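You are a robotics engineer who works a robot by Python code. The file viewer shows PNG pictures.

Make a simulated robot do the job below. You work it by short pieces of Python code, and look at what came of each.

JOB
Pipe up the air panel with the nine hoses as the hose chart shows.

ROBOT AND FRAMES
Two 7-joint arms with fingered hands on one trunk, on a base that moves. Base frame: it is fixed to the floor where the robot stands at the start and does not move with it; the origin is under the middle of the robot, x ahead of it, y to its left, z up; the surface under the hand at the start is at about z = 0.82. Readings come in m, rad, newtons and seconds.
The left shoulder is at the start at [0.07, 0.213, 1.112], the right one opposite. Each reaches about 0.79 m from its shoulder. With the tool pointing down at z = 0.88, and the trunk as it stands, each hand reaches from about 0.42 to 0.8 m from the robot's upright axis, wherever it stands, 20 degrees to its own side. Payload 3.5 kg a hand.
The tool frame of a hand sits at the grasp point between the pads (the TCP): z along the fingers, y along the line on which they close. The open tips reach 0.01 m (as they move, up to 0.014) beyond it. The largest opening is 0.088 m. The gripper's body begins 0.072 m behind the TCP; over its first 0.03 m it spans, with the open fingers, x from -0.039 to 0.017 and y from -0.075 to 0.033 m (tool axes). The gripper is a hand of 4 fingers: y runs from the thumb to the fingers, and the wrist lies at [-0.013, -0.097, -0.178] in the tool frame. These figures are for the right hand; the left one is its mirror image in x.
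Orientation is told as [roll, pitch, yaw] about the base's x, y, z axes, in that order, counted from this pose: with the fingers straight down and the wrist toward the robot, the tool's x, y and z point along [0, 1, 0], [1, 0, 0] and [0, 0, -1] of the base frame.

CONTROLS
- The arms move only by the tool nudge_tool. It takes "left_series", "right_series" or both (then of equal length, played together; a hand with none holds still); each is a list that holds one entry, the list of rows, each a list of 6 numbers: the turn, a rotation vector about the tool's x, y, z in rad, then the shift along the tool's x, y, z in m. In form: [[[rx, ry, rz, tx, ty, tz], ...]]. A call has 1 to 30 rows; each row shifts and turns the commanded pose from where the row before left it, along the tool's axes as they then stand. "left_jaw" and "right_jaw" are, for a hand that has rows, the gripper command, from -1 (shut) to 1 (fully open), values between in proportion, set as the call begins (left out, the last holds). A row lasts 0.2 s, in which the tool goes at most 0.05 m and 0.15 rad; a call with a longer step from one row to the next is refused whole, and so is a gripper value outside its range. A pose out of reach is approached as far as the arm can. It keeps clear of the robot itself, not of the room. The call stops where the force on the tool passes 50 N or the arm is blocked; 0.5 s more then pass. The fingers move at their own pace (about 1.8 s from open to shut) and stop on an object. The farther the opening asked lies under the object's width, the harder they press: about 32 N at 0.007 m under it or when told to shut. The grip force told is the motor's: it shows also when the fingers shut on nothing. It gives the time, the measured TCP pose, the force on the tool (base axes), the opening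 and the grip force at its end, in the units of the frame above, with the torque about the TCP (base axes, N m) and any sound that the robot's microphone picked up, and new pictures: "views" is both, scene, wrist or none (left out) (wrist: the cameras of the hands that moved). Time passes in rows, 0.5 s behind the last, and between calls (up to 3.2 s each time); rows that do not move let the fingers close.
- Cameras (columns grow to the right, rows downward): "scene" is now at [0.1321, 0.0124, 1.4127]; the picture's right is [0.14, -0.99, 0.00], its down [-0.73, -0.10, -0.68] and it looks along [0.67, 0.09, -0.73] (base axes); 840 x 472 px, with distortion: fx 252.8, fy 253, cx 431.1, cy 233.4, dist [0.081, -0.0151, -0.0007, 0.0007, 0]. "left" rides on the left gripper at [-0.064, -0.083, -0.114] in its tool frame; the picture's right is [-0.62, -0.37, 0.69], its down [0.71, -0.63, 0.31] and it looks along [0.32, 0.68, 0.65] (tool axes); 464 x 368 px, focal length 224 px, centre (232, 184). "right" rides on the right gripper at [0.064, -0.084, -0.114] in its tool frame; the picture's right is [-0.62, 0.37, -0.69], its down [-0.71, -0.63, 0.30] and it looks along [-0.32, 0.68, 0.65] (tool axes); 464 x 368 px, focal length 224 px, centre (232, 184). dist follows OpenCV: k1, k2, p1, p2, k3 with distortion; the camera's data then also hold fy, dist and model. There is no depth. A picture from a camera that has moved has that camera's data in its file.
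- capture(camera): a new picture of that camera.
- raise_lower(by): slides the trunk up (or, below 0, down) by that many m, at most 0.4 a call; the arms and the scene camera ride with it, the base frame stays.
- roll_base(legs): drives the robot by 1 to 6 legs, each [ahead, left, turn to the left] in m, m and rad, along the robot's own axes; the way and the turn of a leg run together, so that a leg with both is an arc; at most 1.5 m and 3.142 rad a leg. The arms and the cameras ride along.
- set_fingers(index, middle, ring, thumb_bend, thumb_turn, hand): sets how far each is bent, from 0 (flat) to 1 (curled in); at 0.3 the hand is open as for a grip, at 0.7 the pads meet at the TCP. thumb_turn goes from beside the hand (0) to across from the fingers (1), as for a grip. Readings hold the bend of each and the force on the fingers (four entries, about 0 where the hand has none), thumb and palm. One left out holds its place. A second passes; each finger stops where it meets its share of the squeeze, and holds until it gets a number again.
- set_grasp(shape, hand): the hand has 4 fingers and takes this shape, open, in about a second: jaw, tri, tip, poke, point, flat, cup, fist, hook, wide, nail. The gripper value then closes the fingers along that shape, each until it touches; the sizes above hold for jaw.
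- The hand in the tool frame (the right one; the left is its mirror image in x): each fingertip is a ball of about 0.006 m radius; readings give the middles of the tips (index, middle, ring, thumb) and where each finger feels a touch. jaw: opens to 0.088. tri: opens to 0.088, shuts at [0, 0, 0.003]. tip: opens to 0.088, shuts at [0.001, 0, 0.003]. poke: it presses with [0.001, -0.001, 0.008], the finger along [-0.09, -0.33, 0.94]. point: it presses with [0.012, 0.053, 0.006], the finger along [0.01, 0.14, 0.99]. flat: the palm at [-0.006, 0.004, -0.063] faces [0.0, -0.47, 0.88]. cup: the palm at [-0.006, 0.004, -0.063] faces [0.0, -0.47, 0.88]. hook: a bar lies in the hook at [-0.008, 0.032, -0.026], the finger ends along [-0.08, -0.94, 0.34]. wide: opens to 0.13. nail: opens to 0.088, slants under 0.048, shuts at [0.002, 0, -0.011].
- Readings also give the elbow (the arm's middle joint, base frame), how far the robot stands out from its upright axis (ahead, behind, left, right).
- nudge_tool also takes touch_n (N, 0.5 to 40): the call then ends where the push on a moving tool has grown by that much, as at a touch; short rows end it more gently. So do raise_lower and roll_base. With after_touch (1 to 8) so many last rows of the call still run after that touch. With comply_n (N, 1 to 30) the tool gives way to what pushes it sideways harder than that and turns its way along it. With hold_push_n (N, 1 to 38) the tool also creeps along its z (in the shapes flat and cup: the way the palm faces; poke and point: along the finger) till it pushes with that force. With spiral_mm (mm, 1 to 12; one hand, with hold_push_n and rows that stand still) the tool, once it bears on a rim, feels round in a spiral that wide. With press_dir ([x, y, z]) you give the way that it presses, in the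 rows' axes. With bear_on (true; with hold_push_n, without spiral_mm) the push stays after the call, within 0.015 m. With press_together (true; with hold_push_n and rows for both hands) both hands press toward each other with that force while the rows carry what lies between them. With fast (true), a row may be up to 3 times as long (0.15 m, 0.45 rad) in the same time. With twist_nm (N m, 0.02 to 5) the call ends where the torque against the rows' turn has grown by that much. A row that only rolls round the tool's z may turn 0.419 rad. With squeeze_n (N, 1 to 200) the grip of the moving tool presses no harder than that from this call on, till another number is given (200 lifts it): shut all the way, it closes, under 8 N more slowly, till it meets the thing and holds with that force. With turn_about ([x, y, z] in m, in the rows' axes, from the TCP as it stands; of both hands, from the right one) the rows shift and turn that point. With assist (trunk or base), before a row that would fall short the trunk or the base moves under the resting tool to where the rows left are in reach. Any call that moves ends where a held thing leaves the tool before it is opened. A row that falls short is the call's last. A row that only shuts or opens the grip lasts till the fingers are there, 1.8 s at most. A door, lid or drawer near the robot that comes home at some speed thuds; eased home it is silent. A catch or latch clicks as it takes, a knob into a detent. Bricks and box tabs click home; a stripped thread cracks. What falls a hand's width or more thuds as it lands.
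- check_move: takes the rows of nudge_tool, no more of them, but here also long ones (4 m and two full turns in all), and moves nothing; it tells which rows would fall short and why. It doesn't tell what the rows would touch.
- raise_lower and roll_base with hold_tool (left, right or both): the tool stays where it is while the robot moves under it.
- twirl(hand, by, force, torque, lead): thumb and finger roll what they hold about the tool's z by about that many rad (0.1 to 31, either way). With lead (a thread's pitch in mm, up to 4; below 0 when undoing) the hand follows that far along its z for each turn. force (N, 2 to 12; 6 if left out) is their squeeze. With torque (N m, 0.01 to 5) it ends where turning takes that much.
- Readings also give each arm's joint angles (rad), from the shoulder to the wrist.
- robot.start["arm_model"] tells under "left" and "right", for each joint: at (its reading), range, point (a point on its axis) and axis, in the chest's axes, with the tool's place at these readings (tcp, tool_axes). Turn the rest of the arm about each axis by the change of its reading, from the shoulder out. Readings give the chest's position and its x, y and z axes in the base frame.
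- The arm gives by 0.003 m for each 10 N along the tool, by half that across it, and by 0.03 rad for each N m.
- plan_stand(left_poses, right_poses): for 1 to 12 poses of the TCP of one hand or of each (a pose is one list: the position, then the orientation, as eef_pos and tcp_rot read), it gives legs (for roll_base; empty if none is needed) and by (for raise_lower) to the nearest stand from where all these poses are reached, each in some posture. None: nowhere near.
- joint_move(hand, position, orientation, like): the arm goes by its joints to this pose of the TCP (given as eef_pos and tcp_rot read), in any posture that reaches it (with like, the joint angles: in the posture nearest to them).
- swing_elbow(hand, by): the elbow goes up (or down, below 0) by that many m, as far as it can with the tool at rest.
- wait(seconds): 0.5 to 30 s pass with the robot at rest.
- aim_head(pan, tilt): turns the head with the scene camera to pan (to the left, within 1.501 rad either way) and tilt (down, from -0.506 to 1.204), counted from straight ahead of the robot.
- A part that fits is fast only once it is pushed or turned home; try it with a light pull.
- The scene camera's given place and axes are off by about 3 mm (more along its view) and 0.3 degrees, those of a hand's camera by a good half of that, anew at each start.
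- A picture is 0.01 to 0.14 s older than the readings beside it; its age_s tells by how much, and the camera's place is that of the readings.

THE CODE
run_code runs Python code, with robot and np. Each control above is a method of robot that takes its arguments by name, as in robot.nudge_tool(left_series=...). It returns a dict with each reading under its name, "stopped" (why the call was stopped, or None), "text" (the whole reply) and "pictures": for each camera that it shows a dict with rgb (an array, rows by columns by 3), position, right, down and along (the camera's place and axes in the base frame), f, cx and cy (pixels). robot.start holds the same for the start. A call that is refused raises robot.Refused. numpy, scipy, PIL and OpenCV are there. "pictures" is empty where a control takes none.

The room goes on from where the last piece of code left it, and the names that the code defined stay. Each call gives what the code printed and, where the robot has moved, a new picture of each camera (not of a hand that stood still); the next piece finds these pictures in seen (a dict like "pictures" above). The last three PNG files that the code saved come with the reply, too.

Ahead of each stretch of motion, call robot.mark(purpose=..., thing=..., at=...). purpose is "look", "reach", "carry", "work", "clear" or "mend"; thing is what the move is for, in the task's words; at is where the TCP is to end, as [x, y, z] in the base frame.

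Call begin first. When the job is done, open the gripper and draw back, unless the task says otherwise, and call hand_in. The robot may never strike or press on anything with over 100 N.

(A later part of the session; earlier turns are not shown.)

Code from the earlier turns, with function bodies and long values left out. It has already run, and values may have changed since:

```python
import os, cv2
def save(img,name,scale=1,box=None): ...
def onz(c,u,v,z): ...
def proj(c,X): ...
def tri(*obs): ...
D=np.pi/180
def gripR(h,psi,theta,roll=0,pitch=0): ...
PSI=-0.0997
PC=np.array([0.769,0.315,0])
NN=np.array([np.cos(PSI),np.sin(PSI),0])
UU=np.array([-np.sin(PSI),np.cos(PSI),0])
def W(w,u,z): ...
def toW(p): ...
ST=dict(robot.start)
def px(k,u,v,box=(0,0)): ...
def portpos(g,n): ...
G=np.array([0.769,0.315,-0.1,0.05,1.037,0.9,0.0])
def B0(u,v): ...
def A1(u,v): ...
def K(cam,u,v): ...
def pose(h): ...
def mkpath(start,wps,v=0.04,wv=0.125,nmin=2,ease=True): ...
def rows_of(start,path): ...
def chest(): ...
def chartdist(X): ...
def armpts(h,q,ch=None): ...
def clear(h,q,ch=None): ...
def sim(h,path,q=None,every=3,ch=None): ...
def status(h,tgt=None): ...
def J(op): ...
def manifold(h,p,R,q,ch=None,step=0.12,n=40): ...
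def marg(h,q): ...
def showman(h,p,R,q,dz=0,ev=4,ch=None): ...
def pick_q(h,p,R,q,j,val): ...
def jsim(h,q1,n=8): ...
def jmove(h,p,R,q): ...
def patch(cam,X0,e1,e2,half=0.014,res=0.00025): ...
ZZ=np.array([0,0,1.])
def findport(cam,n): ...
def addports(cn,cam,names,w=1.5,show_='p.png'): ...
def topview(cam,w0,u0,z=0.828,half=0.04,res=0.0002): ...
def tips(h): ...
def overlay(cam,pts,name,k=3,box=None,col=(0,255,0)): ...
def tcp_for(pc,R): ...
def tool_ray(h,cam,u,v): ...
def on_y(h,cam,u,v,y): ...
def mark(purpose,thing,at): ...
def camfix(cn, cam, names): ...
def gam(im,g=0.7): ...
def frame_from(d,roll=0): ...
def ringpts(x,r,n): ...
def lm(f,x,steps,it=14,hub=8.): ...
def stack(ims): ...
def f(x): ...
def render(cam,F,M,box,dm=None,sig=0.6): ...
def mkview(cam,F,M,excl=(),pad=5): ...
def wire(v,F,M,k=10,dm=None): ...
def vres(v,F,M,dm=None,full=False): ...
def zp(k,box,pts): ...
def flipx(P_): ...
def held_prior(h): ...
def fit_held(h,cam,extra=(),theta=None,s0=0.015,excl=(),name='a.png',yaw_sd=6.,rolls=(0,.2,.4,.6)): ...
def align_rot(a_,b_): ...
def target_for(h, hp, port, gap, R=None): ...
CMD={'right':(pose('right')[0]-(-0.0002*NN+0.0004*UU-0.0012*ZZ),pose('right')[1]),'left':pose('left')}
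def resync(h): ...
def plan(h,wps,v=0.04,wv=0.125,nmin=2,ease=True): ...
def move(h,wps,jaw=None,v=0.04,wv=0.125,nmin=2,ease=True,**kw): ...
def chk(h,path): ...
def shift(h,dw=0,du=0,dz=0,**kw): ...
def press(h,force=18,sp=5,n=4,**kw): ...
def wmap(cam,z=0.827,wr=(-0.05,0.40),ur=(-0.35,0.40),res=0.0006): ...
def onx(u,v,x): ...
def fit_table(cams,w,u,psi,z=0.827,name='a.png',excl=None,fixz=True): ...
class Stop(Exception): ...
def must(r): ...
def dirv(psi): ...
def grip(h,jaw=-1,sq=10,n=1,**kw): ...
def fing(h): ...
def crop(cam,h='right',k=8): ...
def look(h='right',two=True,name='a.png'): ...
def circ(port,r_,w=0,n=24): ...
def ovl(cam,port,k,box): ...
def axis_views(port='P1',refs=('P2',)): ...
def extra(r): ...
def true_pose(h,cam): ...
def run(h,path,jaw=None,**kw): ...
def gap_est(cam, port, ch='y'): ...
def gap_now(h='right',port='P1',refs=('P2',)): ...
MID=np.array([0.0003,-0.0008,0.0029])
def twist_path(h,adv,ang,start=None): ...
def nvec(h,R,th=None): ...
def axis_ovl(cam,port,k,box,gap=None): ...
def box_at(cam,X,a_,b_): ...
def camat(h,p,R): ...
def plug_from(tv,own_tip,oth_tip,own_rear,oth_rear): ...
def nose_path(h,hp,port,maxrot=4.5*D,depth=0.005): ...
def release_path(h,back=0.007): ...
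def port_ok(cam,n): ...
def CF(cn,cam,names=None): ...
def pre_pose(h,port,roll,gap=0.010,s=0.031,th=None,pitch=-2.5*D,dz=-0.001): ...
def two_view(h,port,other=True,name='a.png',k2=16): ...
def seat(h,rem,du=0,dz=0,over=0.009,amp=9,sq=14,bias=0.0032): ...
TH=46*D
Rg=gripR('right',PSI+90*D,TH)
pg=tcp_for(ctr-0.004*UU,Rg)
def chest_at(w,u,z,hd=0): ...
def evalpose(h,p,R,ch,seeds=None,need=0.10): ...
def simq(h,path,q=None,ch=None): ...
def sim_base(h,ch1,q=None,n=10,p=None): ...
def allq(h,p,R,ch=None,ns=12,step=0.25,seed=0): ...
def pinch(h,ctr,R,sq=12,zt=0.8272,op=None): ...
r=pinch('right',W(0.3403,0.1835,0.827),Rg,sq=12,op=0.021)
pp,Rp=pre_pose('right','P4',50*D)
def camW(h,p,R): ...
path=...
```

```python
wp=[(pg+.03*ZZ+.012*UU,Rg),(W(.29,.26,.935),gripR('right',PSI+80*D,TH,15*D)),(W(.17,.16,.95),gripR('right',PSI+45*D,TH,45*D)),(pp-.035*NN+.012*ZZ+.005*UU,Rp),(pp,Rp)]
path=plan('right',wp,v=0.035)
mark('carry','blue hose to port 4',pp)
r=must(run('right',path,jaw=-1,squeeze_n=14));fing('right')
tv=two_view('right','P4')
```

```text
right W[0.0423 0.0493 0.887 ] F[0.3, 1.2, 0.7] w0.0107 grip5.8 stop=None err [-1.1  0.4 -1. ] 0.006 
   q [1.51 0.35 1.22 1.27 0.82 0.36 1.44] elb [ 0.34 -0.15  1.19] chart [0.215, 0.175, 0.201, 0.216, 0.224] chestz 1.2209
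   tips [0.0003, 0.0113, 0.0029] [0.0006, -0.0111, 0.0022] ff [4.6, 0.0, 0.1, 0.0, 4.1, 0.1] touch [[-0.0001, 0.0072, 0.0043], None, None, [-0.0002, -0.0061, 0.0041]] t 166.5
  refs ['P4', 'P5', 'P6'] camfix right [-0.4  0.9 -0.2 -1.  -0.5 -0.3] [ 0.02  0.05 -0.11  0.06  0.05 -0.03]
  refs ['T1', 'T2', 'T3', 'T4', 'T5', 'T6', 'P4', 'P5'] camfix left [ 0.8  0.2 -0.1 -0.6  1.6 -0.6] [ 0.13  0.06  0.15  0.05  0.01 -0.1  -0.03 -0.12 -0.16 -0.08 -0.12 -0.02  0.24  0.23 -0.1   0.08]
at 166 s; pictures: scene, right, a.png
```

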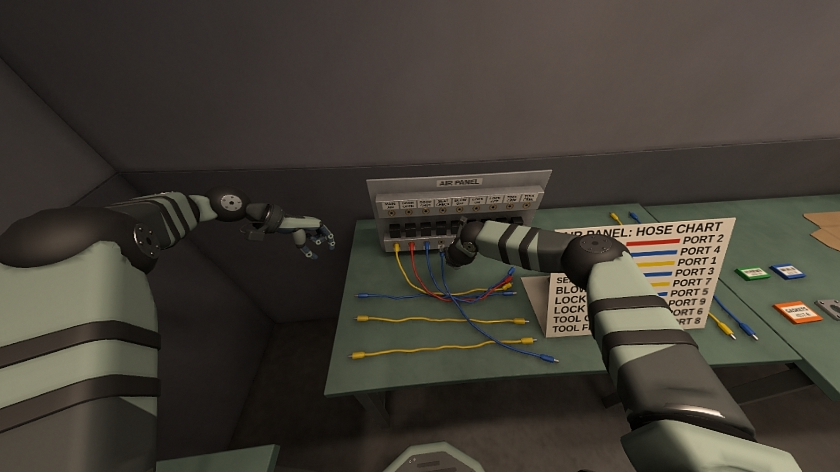

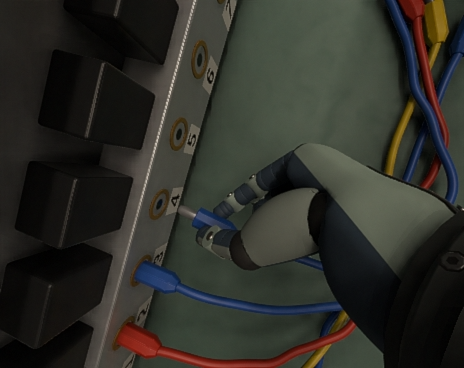

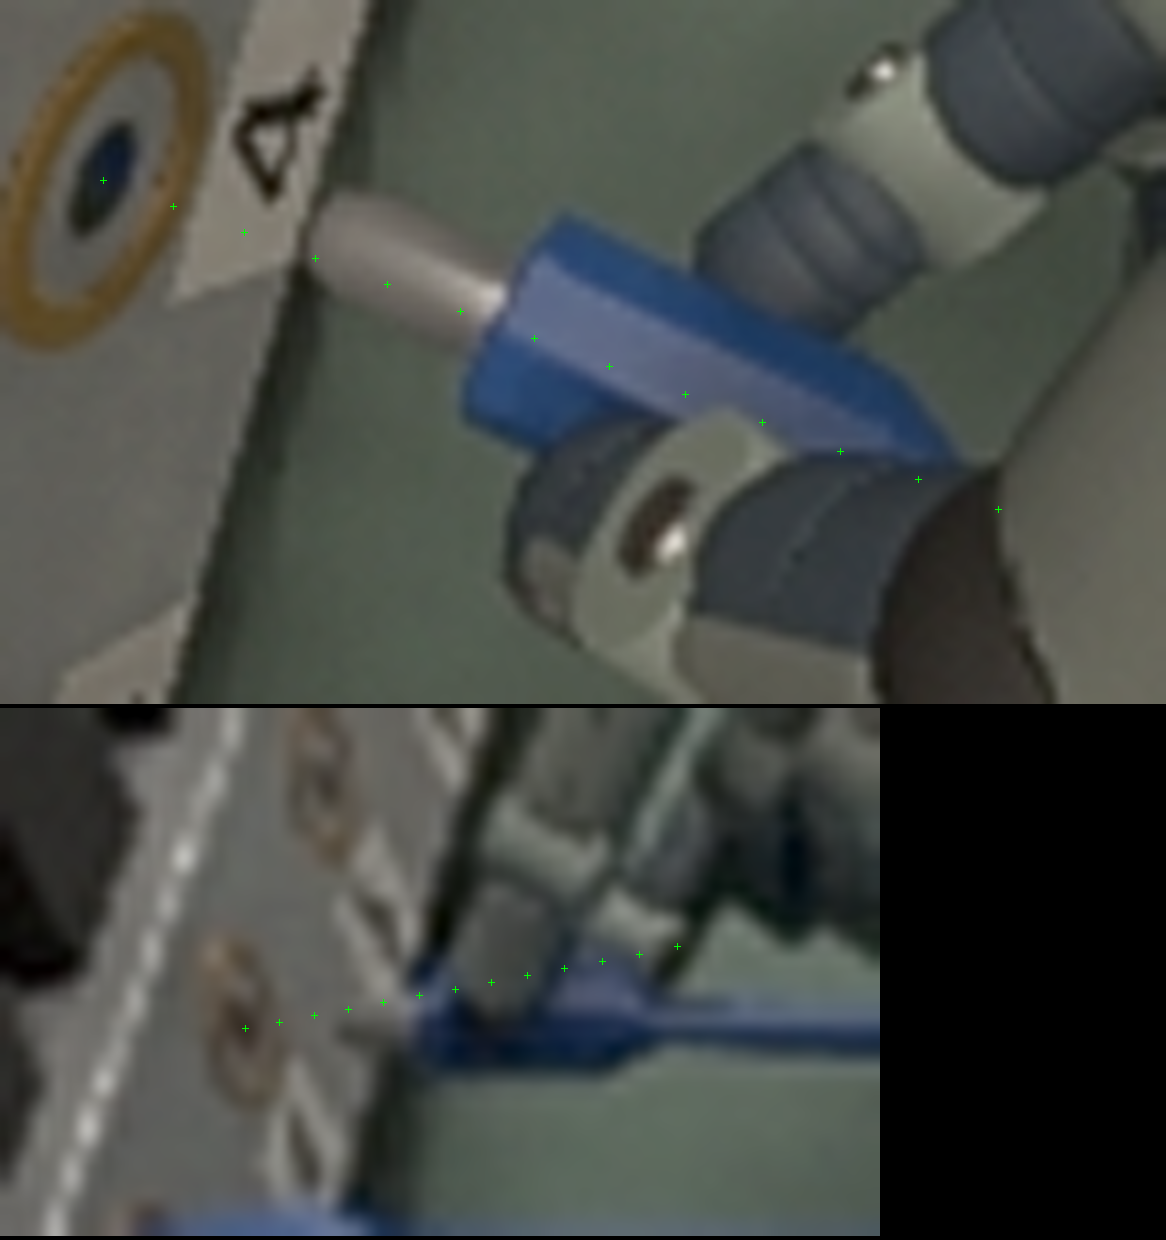

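```python
hp=plug_from(tv,(316,222),(340,1017),(942,490),(655,1028))
print(toW(portpos(G,'P4')))
path=nose_path('right',hp,'P4',maxrot=1*D,depth=0.0045)
for p,R in path: print(toW(p),camW('right',p,R))
```

```text
[0.0131 0.0486 0.8862] [0.0004, 0.0004]
[0.0552 0.053  0.8791] [0.0004, 0.0004]
dir [-0.9807 -0.1033  0.1659] tip tool [0.022  0.0012 0.0192] d tool [ 0.8474 -0.089   0.5235] mid W [0.0402 0.0515 0.8862]
[-0.      0.05    0.8884]
[0.0399 0.0485 0.8885] [0.0645 0.0049 1.0357]
[0.0368 0.048  0.8893] [0.0589 0.0036 1.0366]
[0.0336 0.0475 0.8901] [0.0534 0.0024 1.0375]
[0.0316 0.0475 0.8901] [0.0514 0.0024 1.0375]
[0.0296 0.0475 0.8901] [0.0494 0.0024 1.0375]
[0.0276 0.0475 0.8901] [0.0474 0.0024 1.0375]
[0.0256 0.0475 0.8901] [0.0454 0.0024 1.0375]
at 166 s; pictures: none, as the robot has not moved
```

```python
path=nose_path('right',hp,'P4',maxrot=3*D,depth=0.0045)
mark('work','blue hose into port 4',path[-1][0]+0.011*NN)
r=run('right',path,touch_n=4);fing('right')
tv=two_view('right','P4')
```

```text
right W[0.0258 0.0487 0.8907] F[-1.2, -0.8, -0.6] w0.0085 grip6.4 stop=None err [ 0.3  1.2 -0.4] 0.002 
   q [1.52 0.31 1.2  1.12 0.8  0.17 1.29] elb [ 0.34 -0.14  1.2 ] chart [0.218, 0.17, 0.191, 0.205, 0.233] chestz 1.2209
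   tips [0.0013, 0.0094, 0.0032] [0.0008, -0.0087, 0.0024] ff [4.7, 0.0, 0.0, 0.0, 3.7, 0.0] touch [[0.0002, 0.0058, 0.0045], None, None, [0.0006, -0.0058, 0.004]] t 169.1
  refs ['P5', 'P6'] camfix right [-1.3  0.4  0.2 -0.7 -1.6 -0.2] [-0.11 -0.03  0.    0.06]
  refs ['T1', 'T2', 'T3', 'T4', 'T5', 'T6', 'P5', 'P6'] camfix left [ 0.8  0.2 -0.1 -0.7  1.1  0.1] [ 0.18  0.04  0.19  0.04  0.01 -0.09  0.01 -0.04 -0.19 -0.14 -0.16 -0.2  -0.38  0.25  0.43  0.26]
at 169 s; pictures: scene, right, a.png
```

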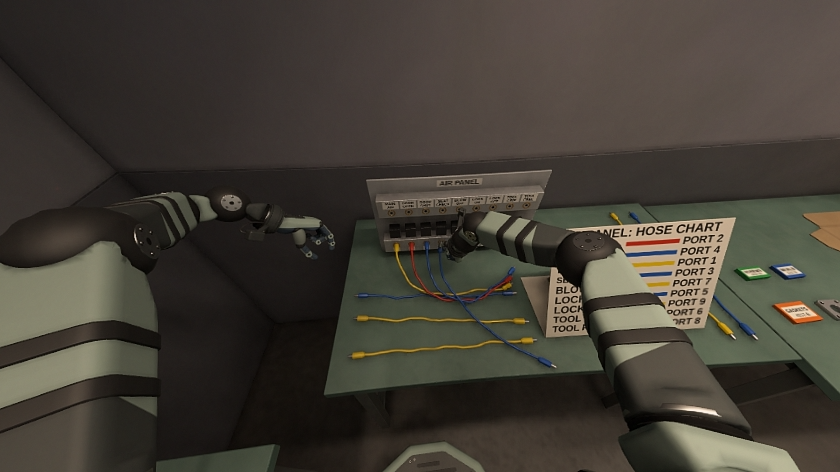

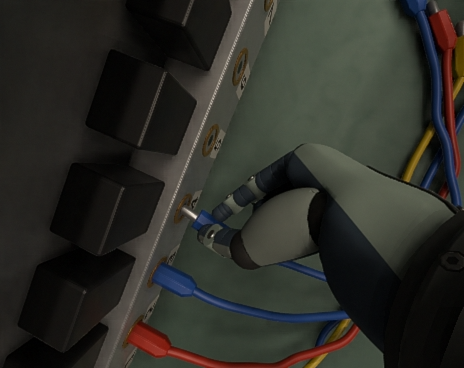

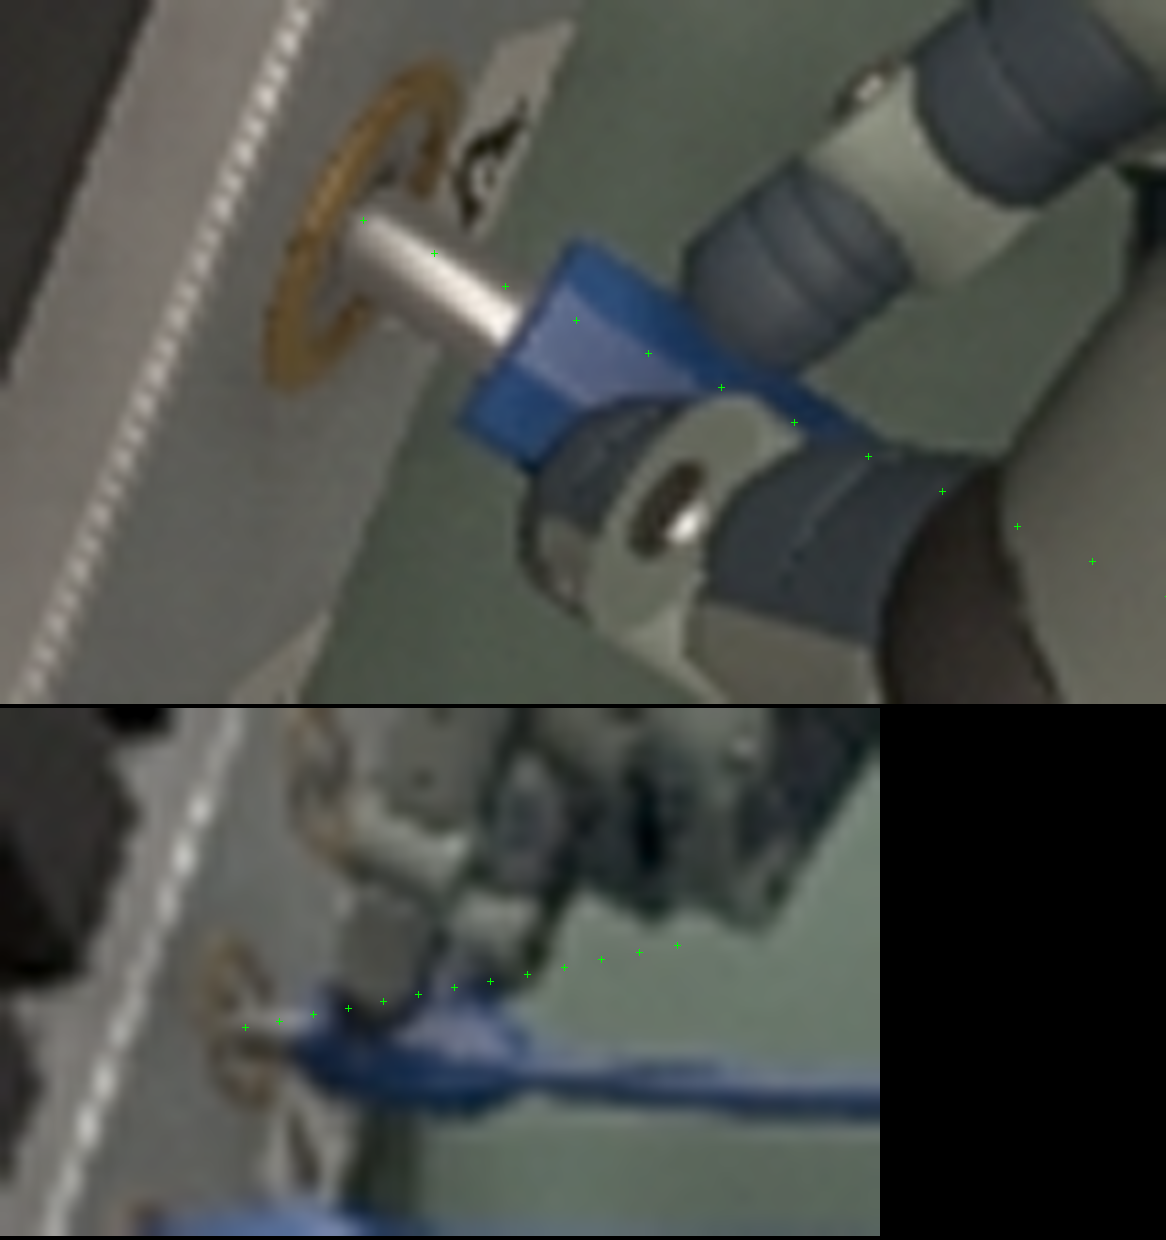

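```python
hp=plug_from(tv,(520,330),(303,1035),(935,600),(530,1082))
print(toW(tips('right')))
```

```text
[0.0104 0.0529 0.8876] [0.0014, 0.0014]
[0.041  0.06   0.8797] [0.0014, 0.0014]
dir [-0.9443 -0.2202  0.2444] tip tool [0.0089 0.0004 0.0119] d tool [ 0.9559 -0.0496  0.2896] mid W [0.0221 0.0509 0.8895]
[[0.023  0.044  0.8823]
 [0.0607 0.0229 0.9157]
 [0.0746 0.0263 0.9145]
 [0.0237 0.0555 0.8964]]
at 169 s; pictures: none, as the robot has not moved
```

```python
p0,R0=CMD['right']
path=[(p0+du*UU+dz*ZZ+a*NN,R0) for du,dz,a in [(-.002,.0015,.0003),(-.0035,.003,.0015),(-.004,.0035,.0035),(-.004,.0035,.0055),(-.004,.0035,.007)]]
r=run('right',path,touch_n=3.5);fing('right')
tv=two_view('right','P4')
```

```text
right W[0.0197 0.0456 0.8948] F[0.2, -0.9, -0.9] w0.0000 grip7.3 stop=stopped in row 5 (right hand): the held thing left the tool; the commanded pose is now the measured one err [1.  1.8 0.3] 0.004 
   q [1.53 0.3  1.2  1.09 0.8  0.14 1.27] elb [ 0.33 -0.14  1.2 ] chart [0.219, 0.17, 0.19, 0.202, 0.233] chestz 1.2209
   >> stopped in row 5 (right hand): the held thing left the tool; the commanded pose is now the measured one
   tips [0.0005, 0.0069, 0.0041] [0.0002, -0.0058, 0.0029] ff [0.1, 0.1, 0.0, 0.1, 0.0, 0.0] touch [[0.0002, 0.0058, 0.0045], None, None, [0.0006, -0.0058, 0.004]] t 170.7
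  refs ['P4', 'P5', 'P6'] camfix right [ 0.3  0.4 -9.1  5.4  0.8  3.9] [ 0.06 -0.4  -1.91  2.85  1.82 -2.36]
  refs ['T1', 'T2', 'T3', 'T4', 'T5', 'P4'] camfix left [ 0.7  0.3 -0.1 -0.5  1.9 -0.3] [ 0.11  0.05  0.09  0.04 -0.   -0.03 -0.09 -0.11 -0.17 -0.13  0.19  0.26]
at 171 s; pictures: scene, right, a.png
```

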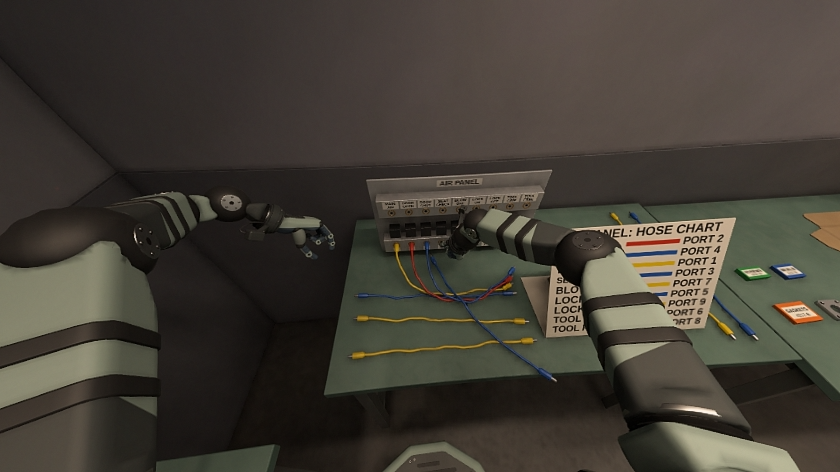

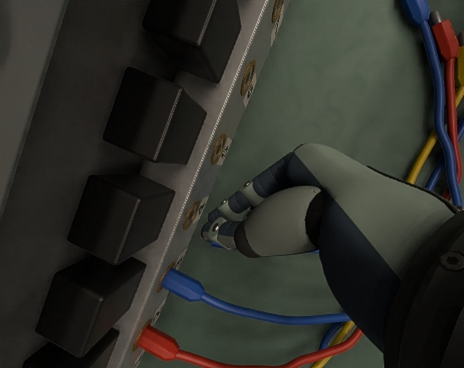

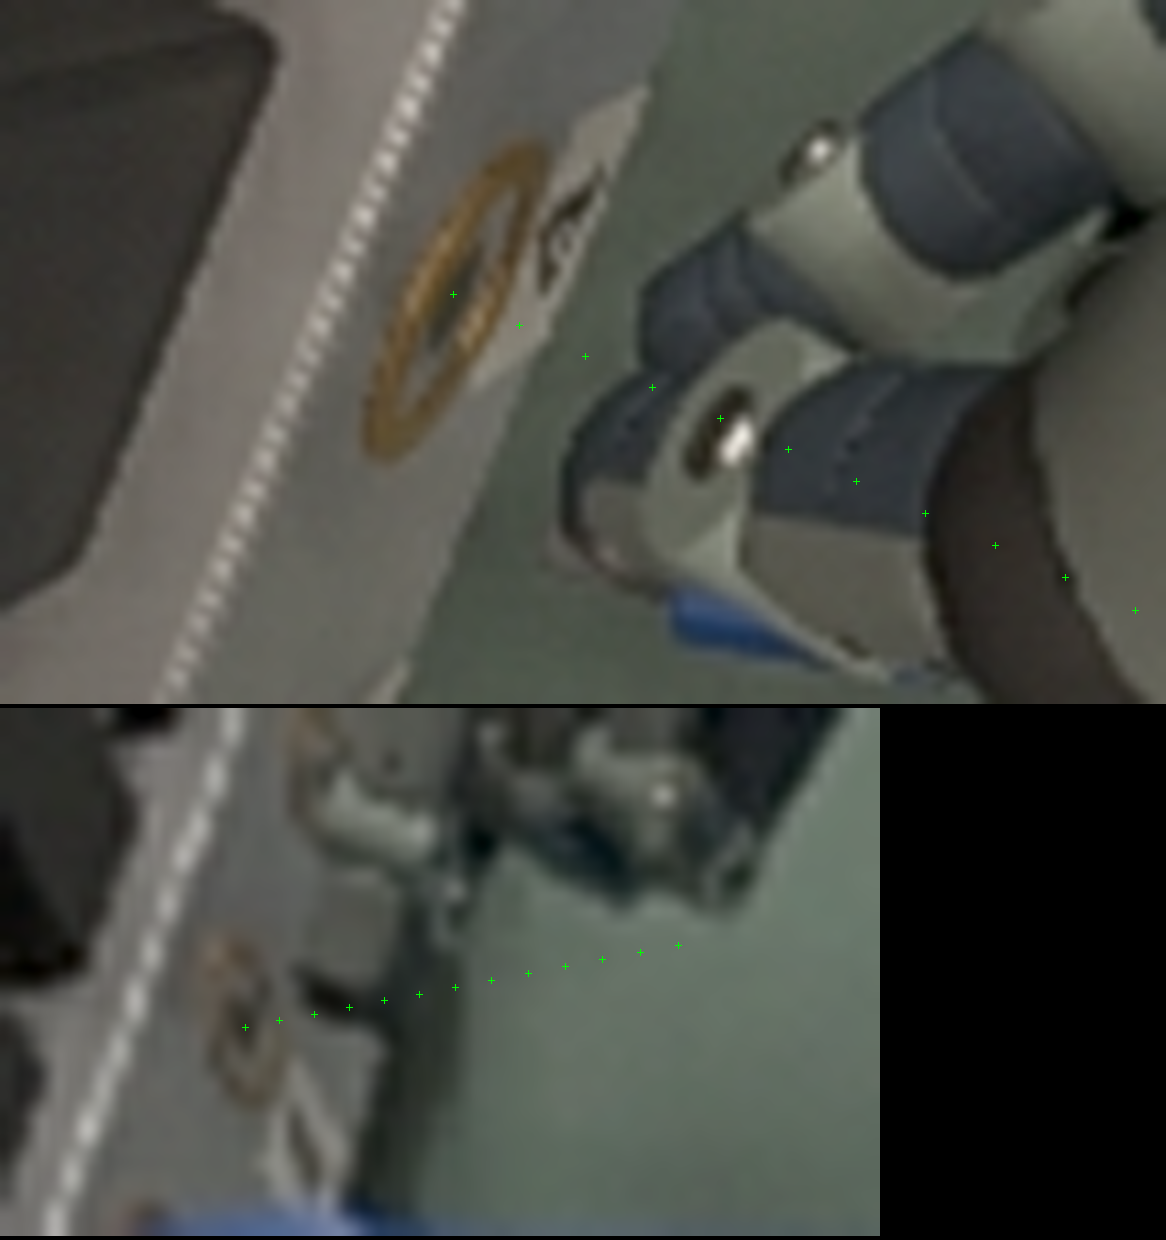

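```python
ps={c:robot.capture(camera=c)['pictures'][c] for c in ('scene','left','right')}
cs=CF('scene',ps['scene']);cl=CF('left',ps['left'])
a=topview(cs,0.36,-0.2,half=0.08,res=0.0004);b=topview(cl,0.04,0.07,half=0.06,res=0.0003);c=topview(cs,0.04,0.07,half=0.06,res=0.0003)
save(np.hstack([a,b,c]),'a.png')
save(cv2.resize(gam(ps['left']['rgb']),None,fx=3,fy=3,interpolation=cv2.INTER_CUBIC),'b.png')
```

```text
refs ['T1', 'T2', 'T3', 'T4', 'T6', 'T7', 'T8', 'T9', 'P4'] camfix scene [ 0.   0.1  0.1 -0.6  0.2 -0.3] [ 0.04 -0.05 -0.    0.06  0.01  0.04 -0.01 -0.   -0.12 -0.22 -0.03  0.07  0.01  0.06 -0.07  0.02  0.21  0.06]
  refs ['T1', 'T2', 'T3', 'T4', 'T5', 'P4'] camfix left [ 0.7  0.3 -0.1 -0.6  1.9 -0.2] [ 0.11  0.05  0.1   0.05 -0.01 -0.05 -0.1  -0.12 -0.17 -0.11  0.2   0.27]
at 171 s; pictures: a.png, b.png
```

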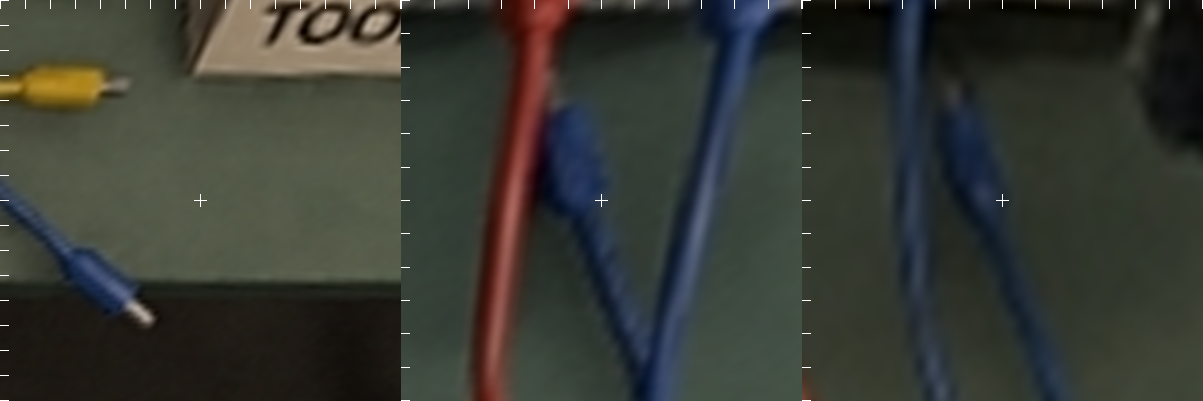

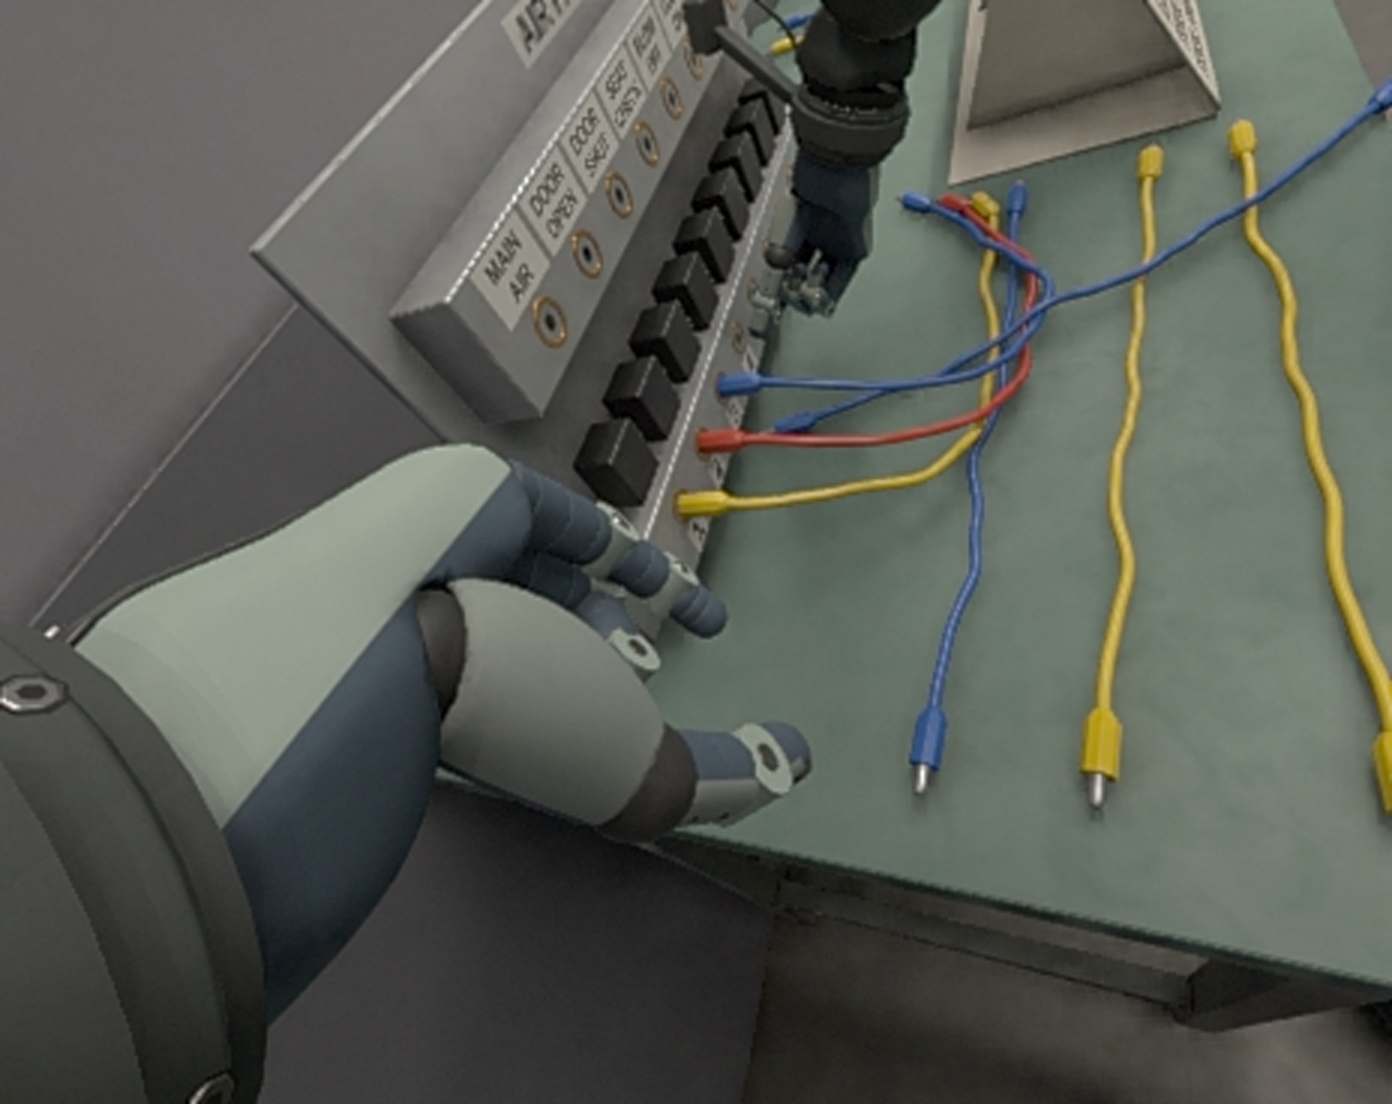

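```python
def zoom(cam,X,r=18,k=14,g=0.7):
    u,v=proj(cam,np.array([X]))[0];x0,y0=int(u)-r,int(v)-r
    return cv2.resize(gam(cam['rgb'][y0:y0+2*r,x0:x0+2*r],g),None,fx=k,fy=k,interpolation=cv2.INTER_CUBIC),(x0,y0)
X=W(0.026,0.079,.827)
a,oa=zoom(cl,X,22,12,0.55);b,ob=zoom(cs,X,22,12,0.55);save(np.hstack([a,b]),'a.png');print(oa,ob)
for z in (0.827,0.835):
    print(z,[toW(onz(c_,*proj(c_,np.array([Xx]))[0],z)) for c_,Xx in ((cl,W(0.027,0.0785,.827)),(cs,W(0.025,0.081,.827)))])
```

```text
(241, 118) (410, 237)
0.827 [array([0.027 , 0.0785, 0.827 ]), array([0.025, 0.081, 0.827])]
0.835 [array([0.0312, 0.0866, 0.835 ]), array([0.0312, 0.0816, 0.835 ])]
at 171 s; pictures: a.png
```

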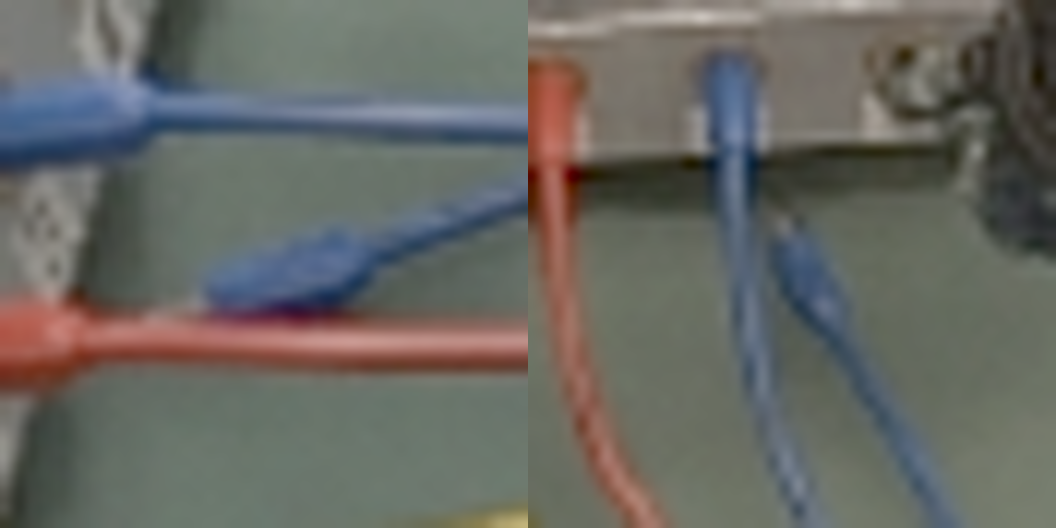

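```python
Pp=[]
for a_,b_ in (((212,300),(262,240)),((380,250),(310,335)),((520,190),(400,500))):
    X,e=tri((cl,*px(12,*a_,oa)),(cs,*px(12,*b_,ob)));Pp.append(X);print(toW(X),e)
d_=Pp[0]-Pp[1];d_/=np.linalg.norm(d_);print(toW(PC+d_),np.arctan2(d_@UU,d_@NN)/D)
Rg=gripR('right',PSI+22*D,TH);pc=Pp[0]-0.016*d_;pg=pc-Rg@MID;print(toW(pc),camW('right',pg,Rg))
dv=np.array([np.cos(PSI+22*D),np.sin(PSI+22*D),0])
p0,R0=CMD['right']
wp=[(p0-0.02*NN-0.004*UU,R0),(W(0.065,0.04,0.875),gripR('right',PSI+15*D,TH,15*D)),(pg-0.012*dv+0.02*ZZ-0.004*UU,Rg)]
path=plan('right',wp,v=0.025);print(len(path),simq('right',path));print(np.round([camW('right',p,R) for p,R in path],3))
```

```text
[0.0143 0.0835 0.8287] [0.0001, 0.0001]
[0.0445 0.0722 0.8242] [0.0011, 0.0011]
[0.0724 0.0473 0.8017] [0.0132, 0.0132]
[-0.9279  0.3469  0.1366] 20.49893400853058
[0.0291 0.0779 0.8265] [0.0931 0.1418 0.9548]
10 (array([ 1.4374, -0.1167,  0.8428,  0.9445,  0.9947,  0.6797,  1.1321]), 0.28, 0.168, 0.0)
[[ 0.047 -0.002  1.043]
 [ 0.063  0.007  1.045]
 [ 0.075  0.022  1.045]
 [ 0.086  0.037  1.042]
 [ 0.096  0.053  1.036]
 [ 0.104  0.068  1.027]
 [ 0.111  0.082  1.015]
 [ 0.111  0.104  0.999]
 [ 0.106  0.125  0.982]
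 [ 0.104  0.133  0.975]]
at 171 s; pictures: none, as the robot has not moved
```

```python
Rg=gripR('right',PSI+21*D,TH);pg=pc-Rg@MID
mark('mend','fallen blue plug for port 4',pg)
wp=[(p0-0.02*NN-0.004*UU,R0),(W(0.06,0.045,0.872),gripR('right',PSI+15*D,TH,12*D)),(pg-0.006*dv+0.022*ZZ-0.012*UU,Rg),(pg+0.018*ZZ,Rg)]
r=must(move('right',wp,v=0.025,jaw=J(0.027),views='wrist'))
cam=CF('right',r['pictures']['right'])
save(topview(cam,0.029,0.078,.827,half=0.04,res=0.0001),'a.png')
print(toW(tips('right')))
```

```text
right W[0.03   0.0754 0.8458] F[-0.2, -1.5, -0.2] w0.0253 grip0.1 stop=None err [-0.9 -1.  -0.6] 0.003 
   q [ 1.41 -0.17  0.83  0.83  0.98  0.63  1.11] elb [ 0.34 -0.    1.16] chart [0.276, 0.274, 0.316, 0.313, 0.355] chestz 1.2204
  refs ['P4', 'P5', 'P6', 'P7', 'P8', 'P9'] camfix right [-1.4  0.7 -0.1  0.4  0.3 -0.4] [-0.02 -0.09 -0.18  0.12 -0.03  0.12 -0.06  0.13  0.02  0.17  0.2  -0.41]
[[0.0204 0.0581 0.8426]
 [0.062  0.0671 0.8683]
 [0.0763 0.0644 0.8645]
 [0.0353 0.0957 0.8429]]
at 174 s; pictures: scene, right, a.png
```

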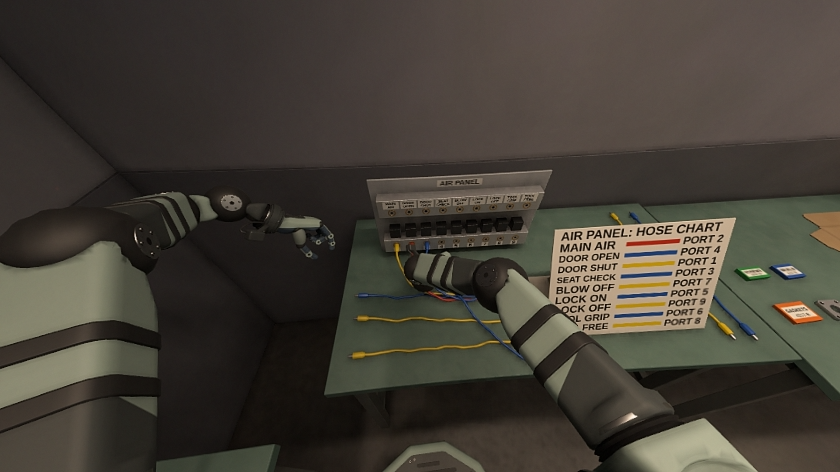

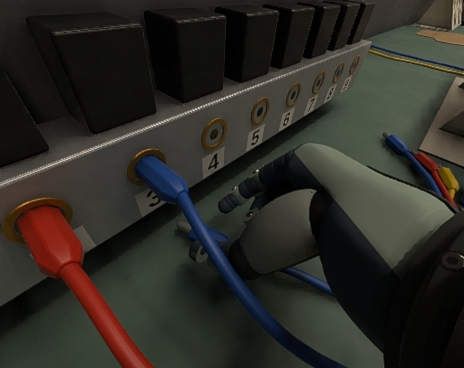

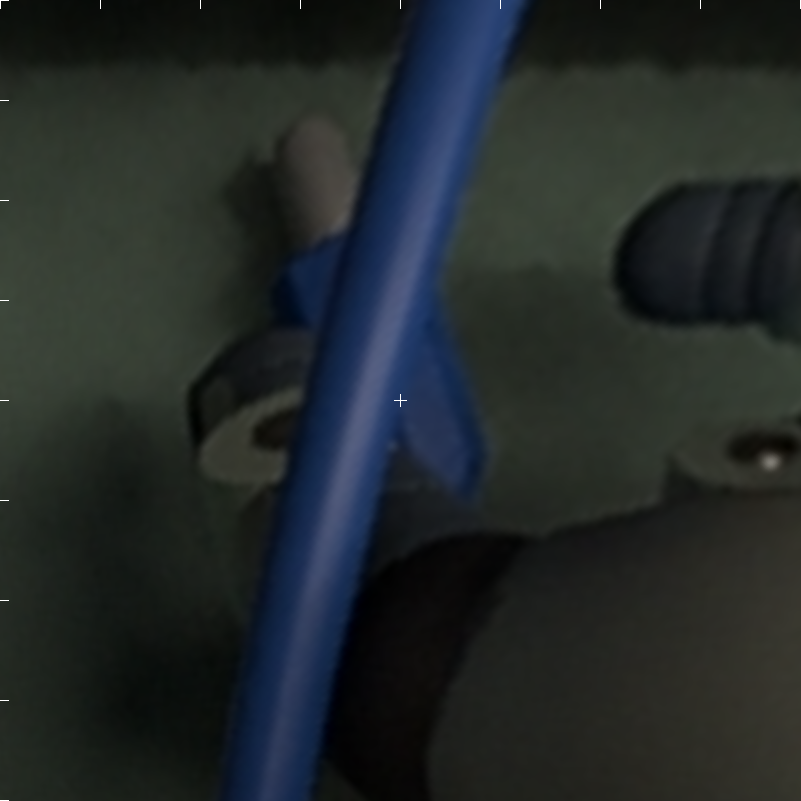

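```python
def gq(h):
    # grip quality: tilt of the contact normals toward the fingertips' far side (deg; + = plug sits beyond the tips)
    t=np.array(ST[h+'_fingertips']);c=ST[h+'_touch'];sx=1 if h=='right' else -1
    up=np.array([sx*np.cos(TH),0,-np.sin(TH)]);fw=np.array([sx*np.sin(TH),0,np.cos(TH)]);o=[]
    if c[0] is None or c[3] is None: print('   gq: no touch');return None
    for i in (0,3):
        v=np.array(c[i])-t[i];o.append((round(float(-v@up*1000),1),round(float(v@fw*1000),1)))
    print('   gq (out,fwd mm) index',o[0],'thumb',o[1],'span %.1f'%(1000*np.linalg.norm(np.array(c[0])-c[3])),'width',ST[h+'_width']);return o
def pinch(h,ctr,R,sq=12,zt=0.8243,op=None,back=0.0010,tn=3.5):
    m=MID*[1 if h=='right' else -1,1,1];c_=np.array(ctr,float);c_[2]=zt;pg=c_-R@m
    off=0.6*(CMD[h][0]-pose(h)[0]);pg=pg+off
    d_=CMD[h][0][2]-pg[2]
    wps=[(pg+min(0.012,d_*.6)*ZZ,R),(pg,R)] if d_>0.008 else [(pg,R)]
    path=plan(h,wps,v=0.006,ease=False);path.append((path[-1][0]+back*ZZ,R))
    r=run(h,path,touch_n=tn,after_touch=1,jaw=None if op is None else J(op))
    zz=(pose(h)[0]+pose(h)[1]@m)[2];print('   mid',toW(pose(h)[0]+pose(h)[1]@m),'want',toW(c_))
    if zz>zt+0.0042: raise Stop('not down')
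    r=grip(h,sq=sq,n=4,views='wrist');gq(h)
    if ST[h+'_width']<0.006 or ST[h+'_grip_force']<2: raise Stop('no grip')
    save(cv2.resize(gam(r['pictures'][h]['rgb'][170:270,(140 if h=='right' else 184):(280 if h=='right' else 324)]),None,fx=7,fy=7,interpolation=cv2.INTER_CUBIC),'a.png')
    return r
Rg=gripR('right',PSI+19.5*D,TH)
r=pinch('right',W(0.0288,0.0785,0.827),Rg)
```

```text
right W[0.0309 0.0774 0.8302] F[-0.3, -1.3, 1.9] w0.0279 grip0.1 stop=stopped in row 5 (right hand): the force on the tool changed by as much as was asked; the commanded pose now lies on the row's line, as far along as the tool got err [-0.1 -0.1  2.8] 0.004 
   q [ 1.34 -0.21  0.82  0.71  0.96  0.62  1.08] elb [0.35 0.01 1.13] chart [0.284, 0.281, 0.322, 0.32, 0.361] chestz 1.2204
   mid [0.0291 0.0789 0.8283] want [0.0288 0.0785 0.8243]
right W[0.03   0.0777 0.8298] F[0.7, -0.7, 0.1] w0.0117 grip5.2 stop=None 
   q [ 1.34 -0.21  0.82  0.7   0.96  0.61  1.07] elb [0.35 0.01 1.13] chart [0.284, 0.281, 0.323, 0.321, 0.362] chestz 1.2204
   tips [0.0009, 0.0122, 0.002] [0.0012, -0.0097, 0.0019] ff [4.7, 0.0, 0.0, 0.0, 4.9, 0.0] touch [[0.0012, 0.0089, 0.003], None, None, [0.0006, -0.0053, 0.0025]] t 177.8
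   gq (out,fwd mm) index (0.5, 0.9) thumb (0.8, -0.0) span 14.2 width 0.0117
at 178 s; pictures: scene, right, a.png
```

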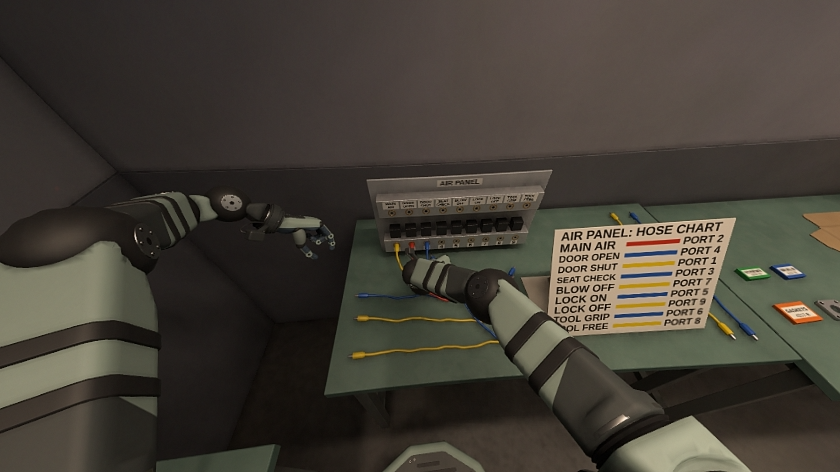

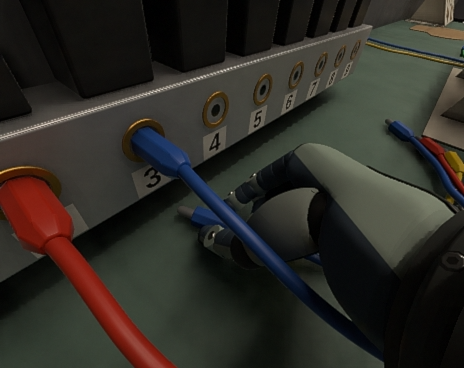

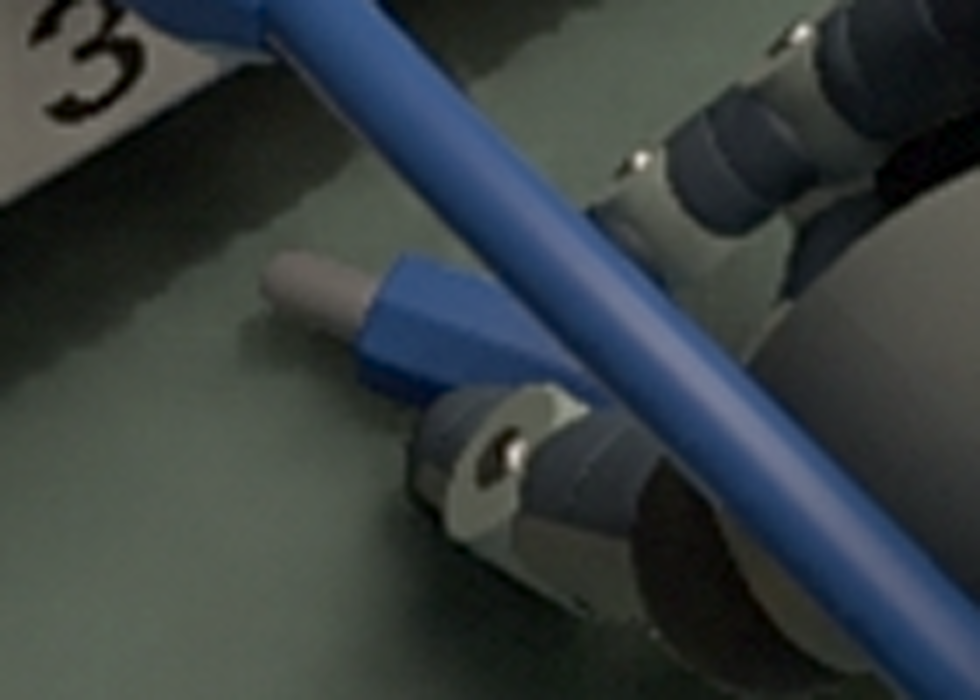

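```python
pp,Rp=pre_pose('right','P4',50*D,gap=0.009,pitch=-4*D,dz=0.0)
p0,R0=CMD['right']
wp=[(W(0.037,0.066,0.841),gripR('right',PSI+15*D,TH,5*D)),(W(0.044,0.050,0.868),gripR('right',PSI+5*D,TH,30*D,-2*D)),(pp,Rp)]
path=plan('right',wp,v=0.025,wv=0.12);print(len(path),simq('right',path),camW('right',pp,Rp))
mark('carry','blue hose to port 4',pp)
r=must(run('right',path,jaw=-1,squeeze_n=13));fing('right');gq('right')
tv=two_view('right','P4')
```

```text
10 (array([1.5068, 0.3335, 1.2396, 1.2269, 0.8514, 0.3197, 1.4277]), 0.22, 0.178, 0.0) [0.0649 0.0074 1.0376]
right W[0.044  0.0503 0.8884] F[0.1, 0.1, -1.1] w0.0117 grip6.0 stop=None err [ 2.   0.  -1.6] 0.006 
   q [1.51 0.34 1.23 1.26 0.85 0.34 1.45] elb [ 0.33 -0.15  1.19] chart [0.215, 0.177, 0.204, 0.218, 0.226] chestz 1.2208
   tips [0.0009, 0.0122, 0.002] [0.0003, -0.0101, 0.0012] ff [4.6, 0.0, 0.1, 0.0, 4.4, 0.0] touch [[0.0005, 0.0097, 0.0018], None, None, [0.0003, -0.005, 0.0013]] t 181.0
   gq (out,fwd mm) index (0.1, -0.4) thumb (0.1, 0.1) span 14.7 width 0.0117
  refs ['P4', 'P5', 'P6'] camfix right [-0.6  1.1 -0.7 -1.3 -1.1  0.3] [-0.08  0.09 -0.12  0.09  0.15 -0.08]
  refs ['T1', 'T2', 'T3', 'T4', 'T5', 'T6', 'T7', 'P4', 'P5', 'P6'] camfix left [ 0.7  0.   0.3 -1.2  1.1 -1.6] [ 0.21  0.01  0.16  0.08  0.03 -0.08 -0.03 -0.07 -0.18 -0.1  -0.19 -0.04 -0.14  0.14  0.14 -0.   -0.23 -0.09  0.29  0.21]
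at 181 s; pictures: scene, right, a.png
```

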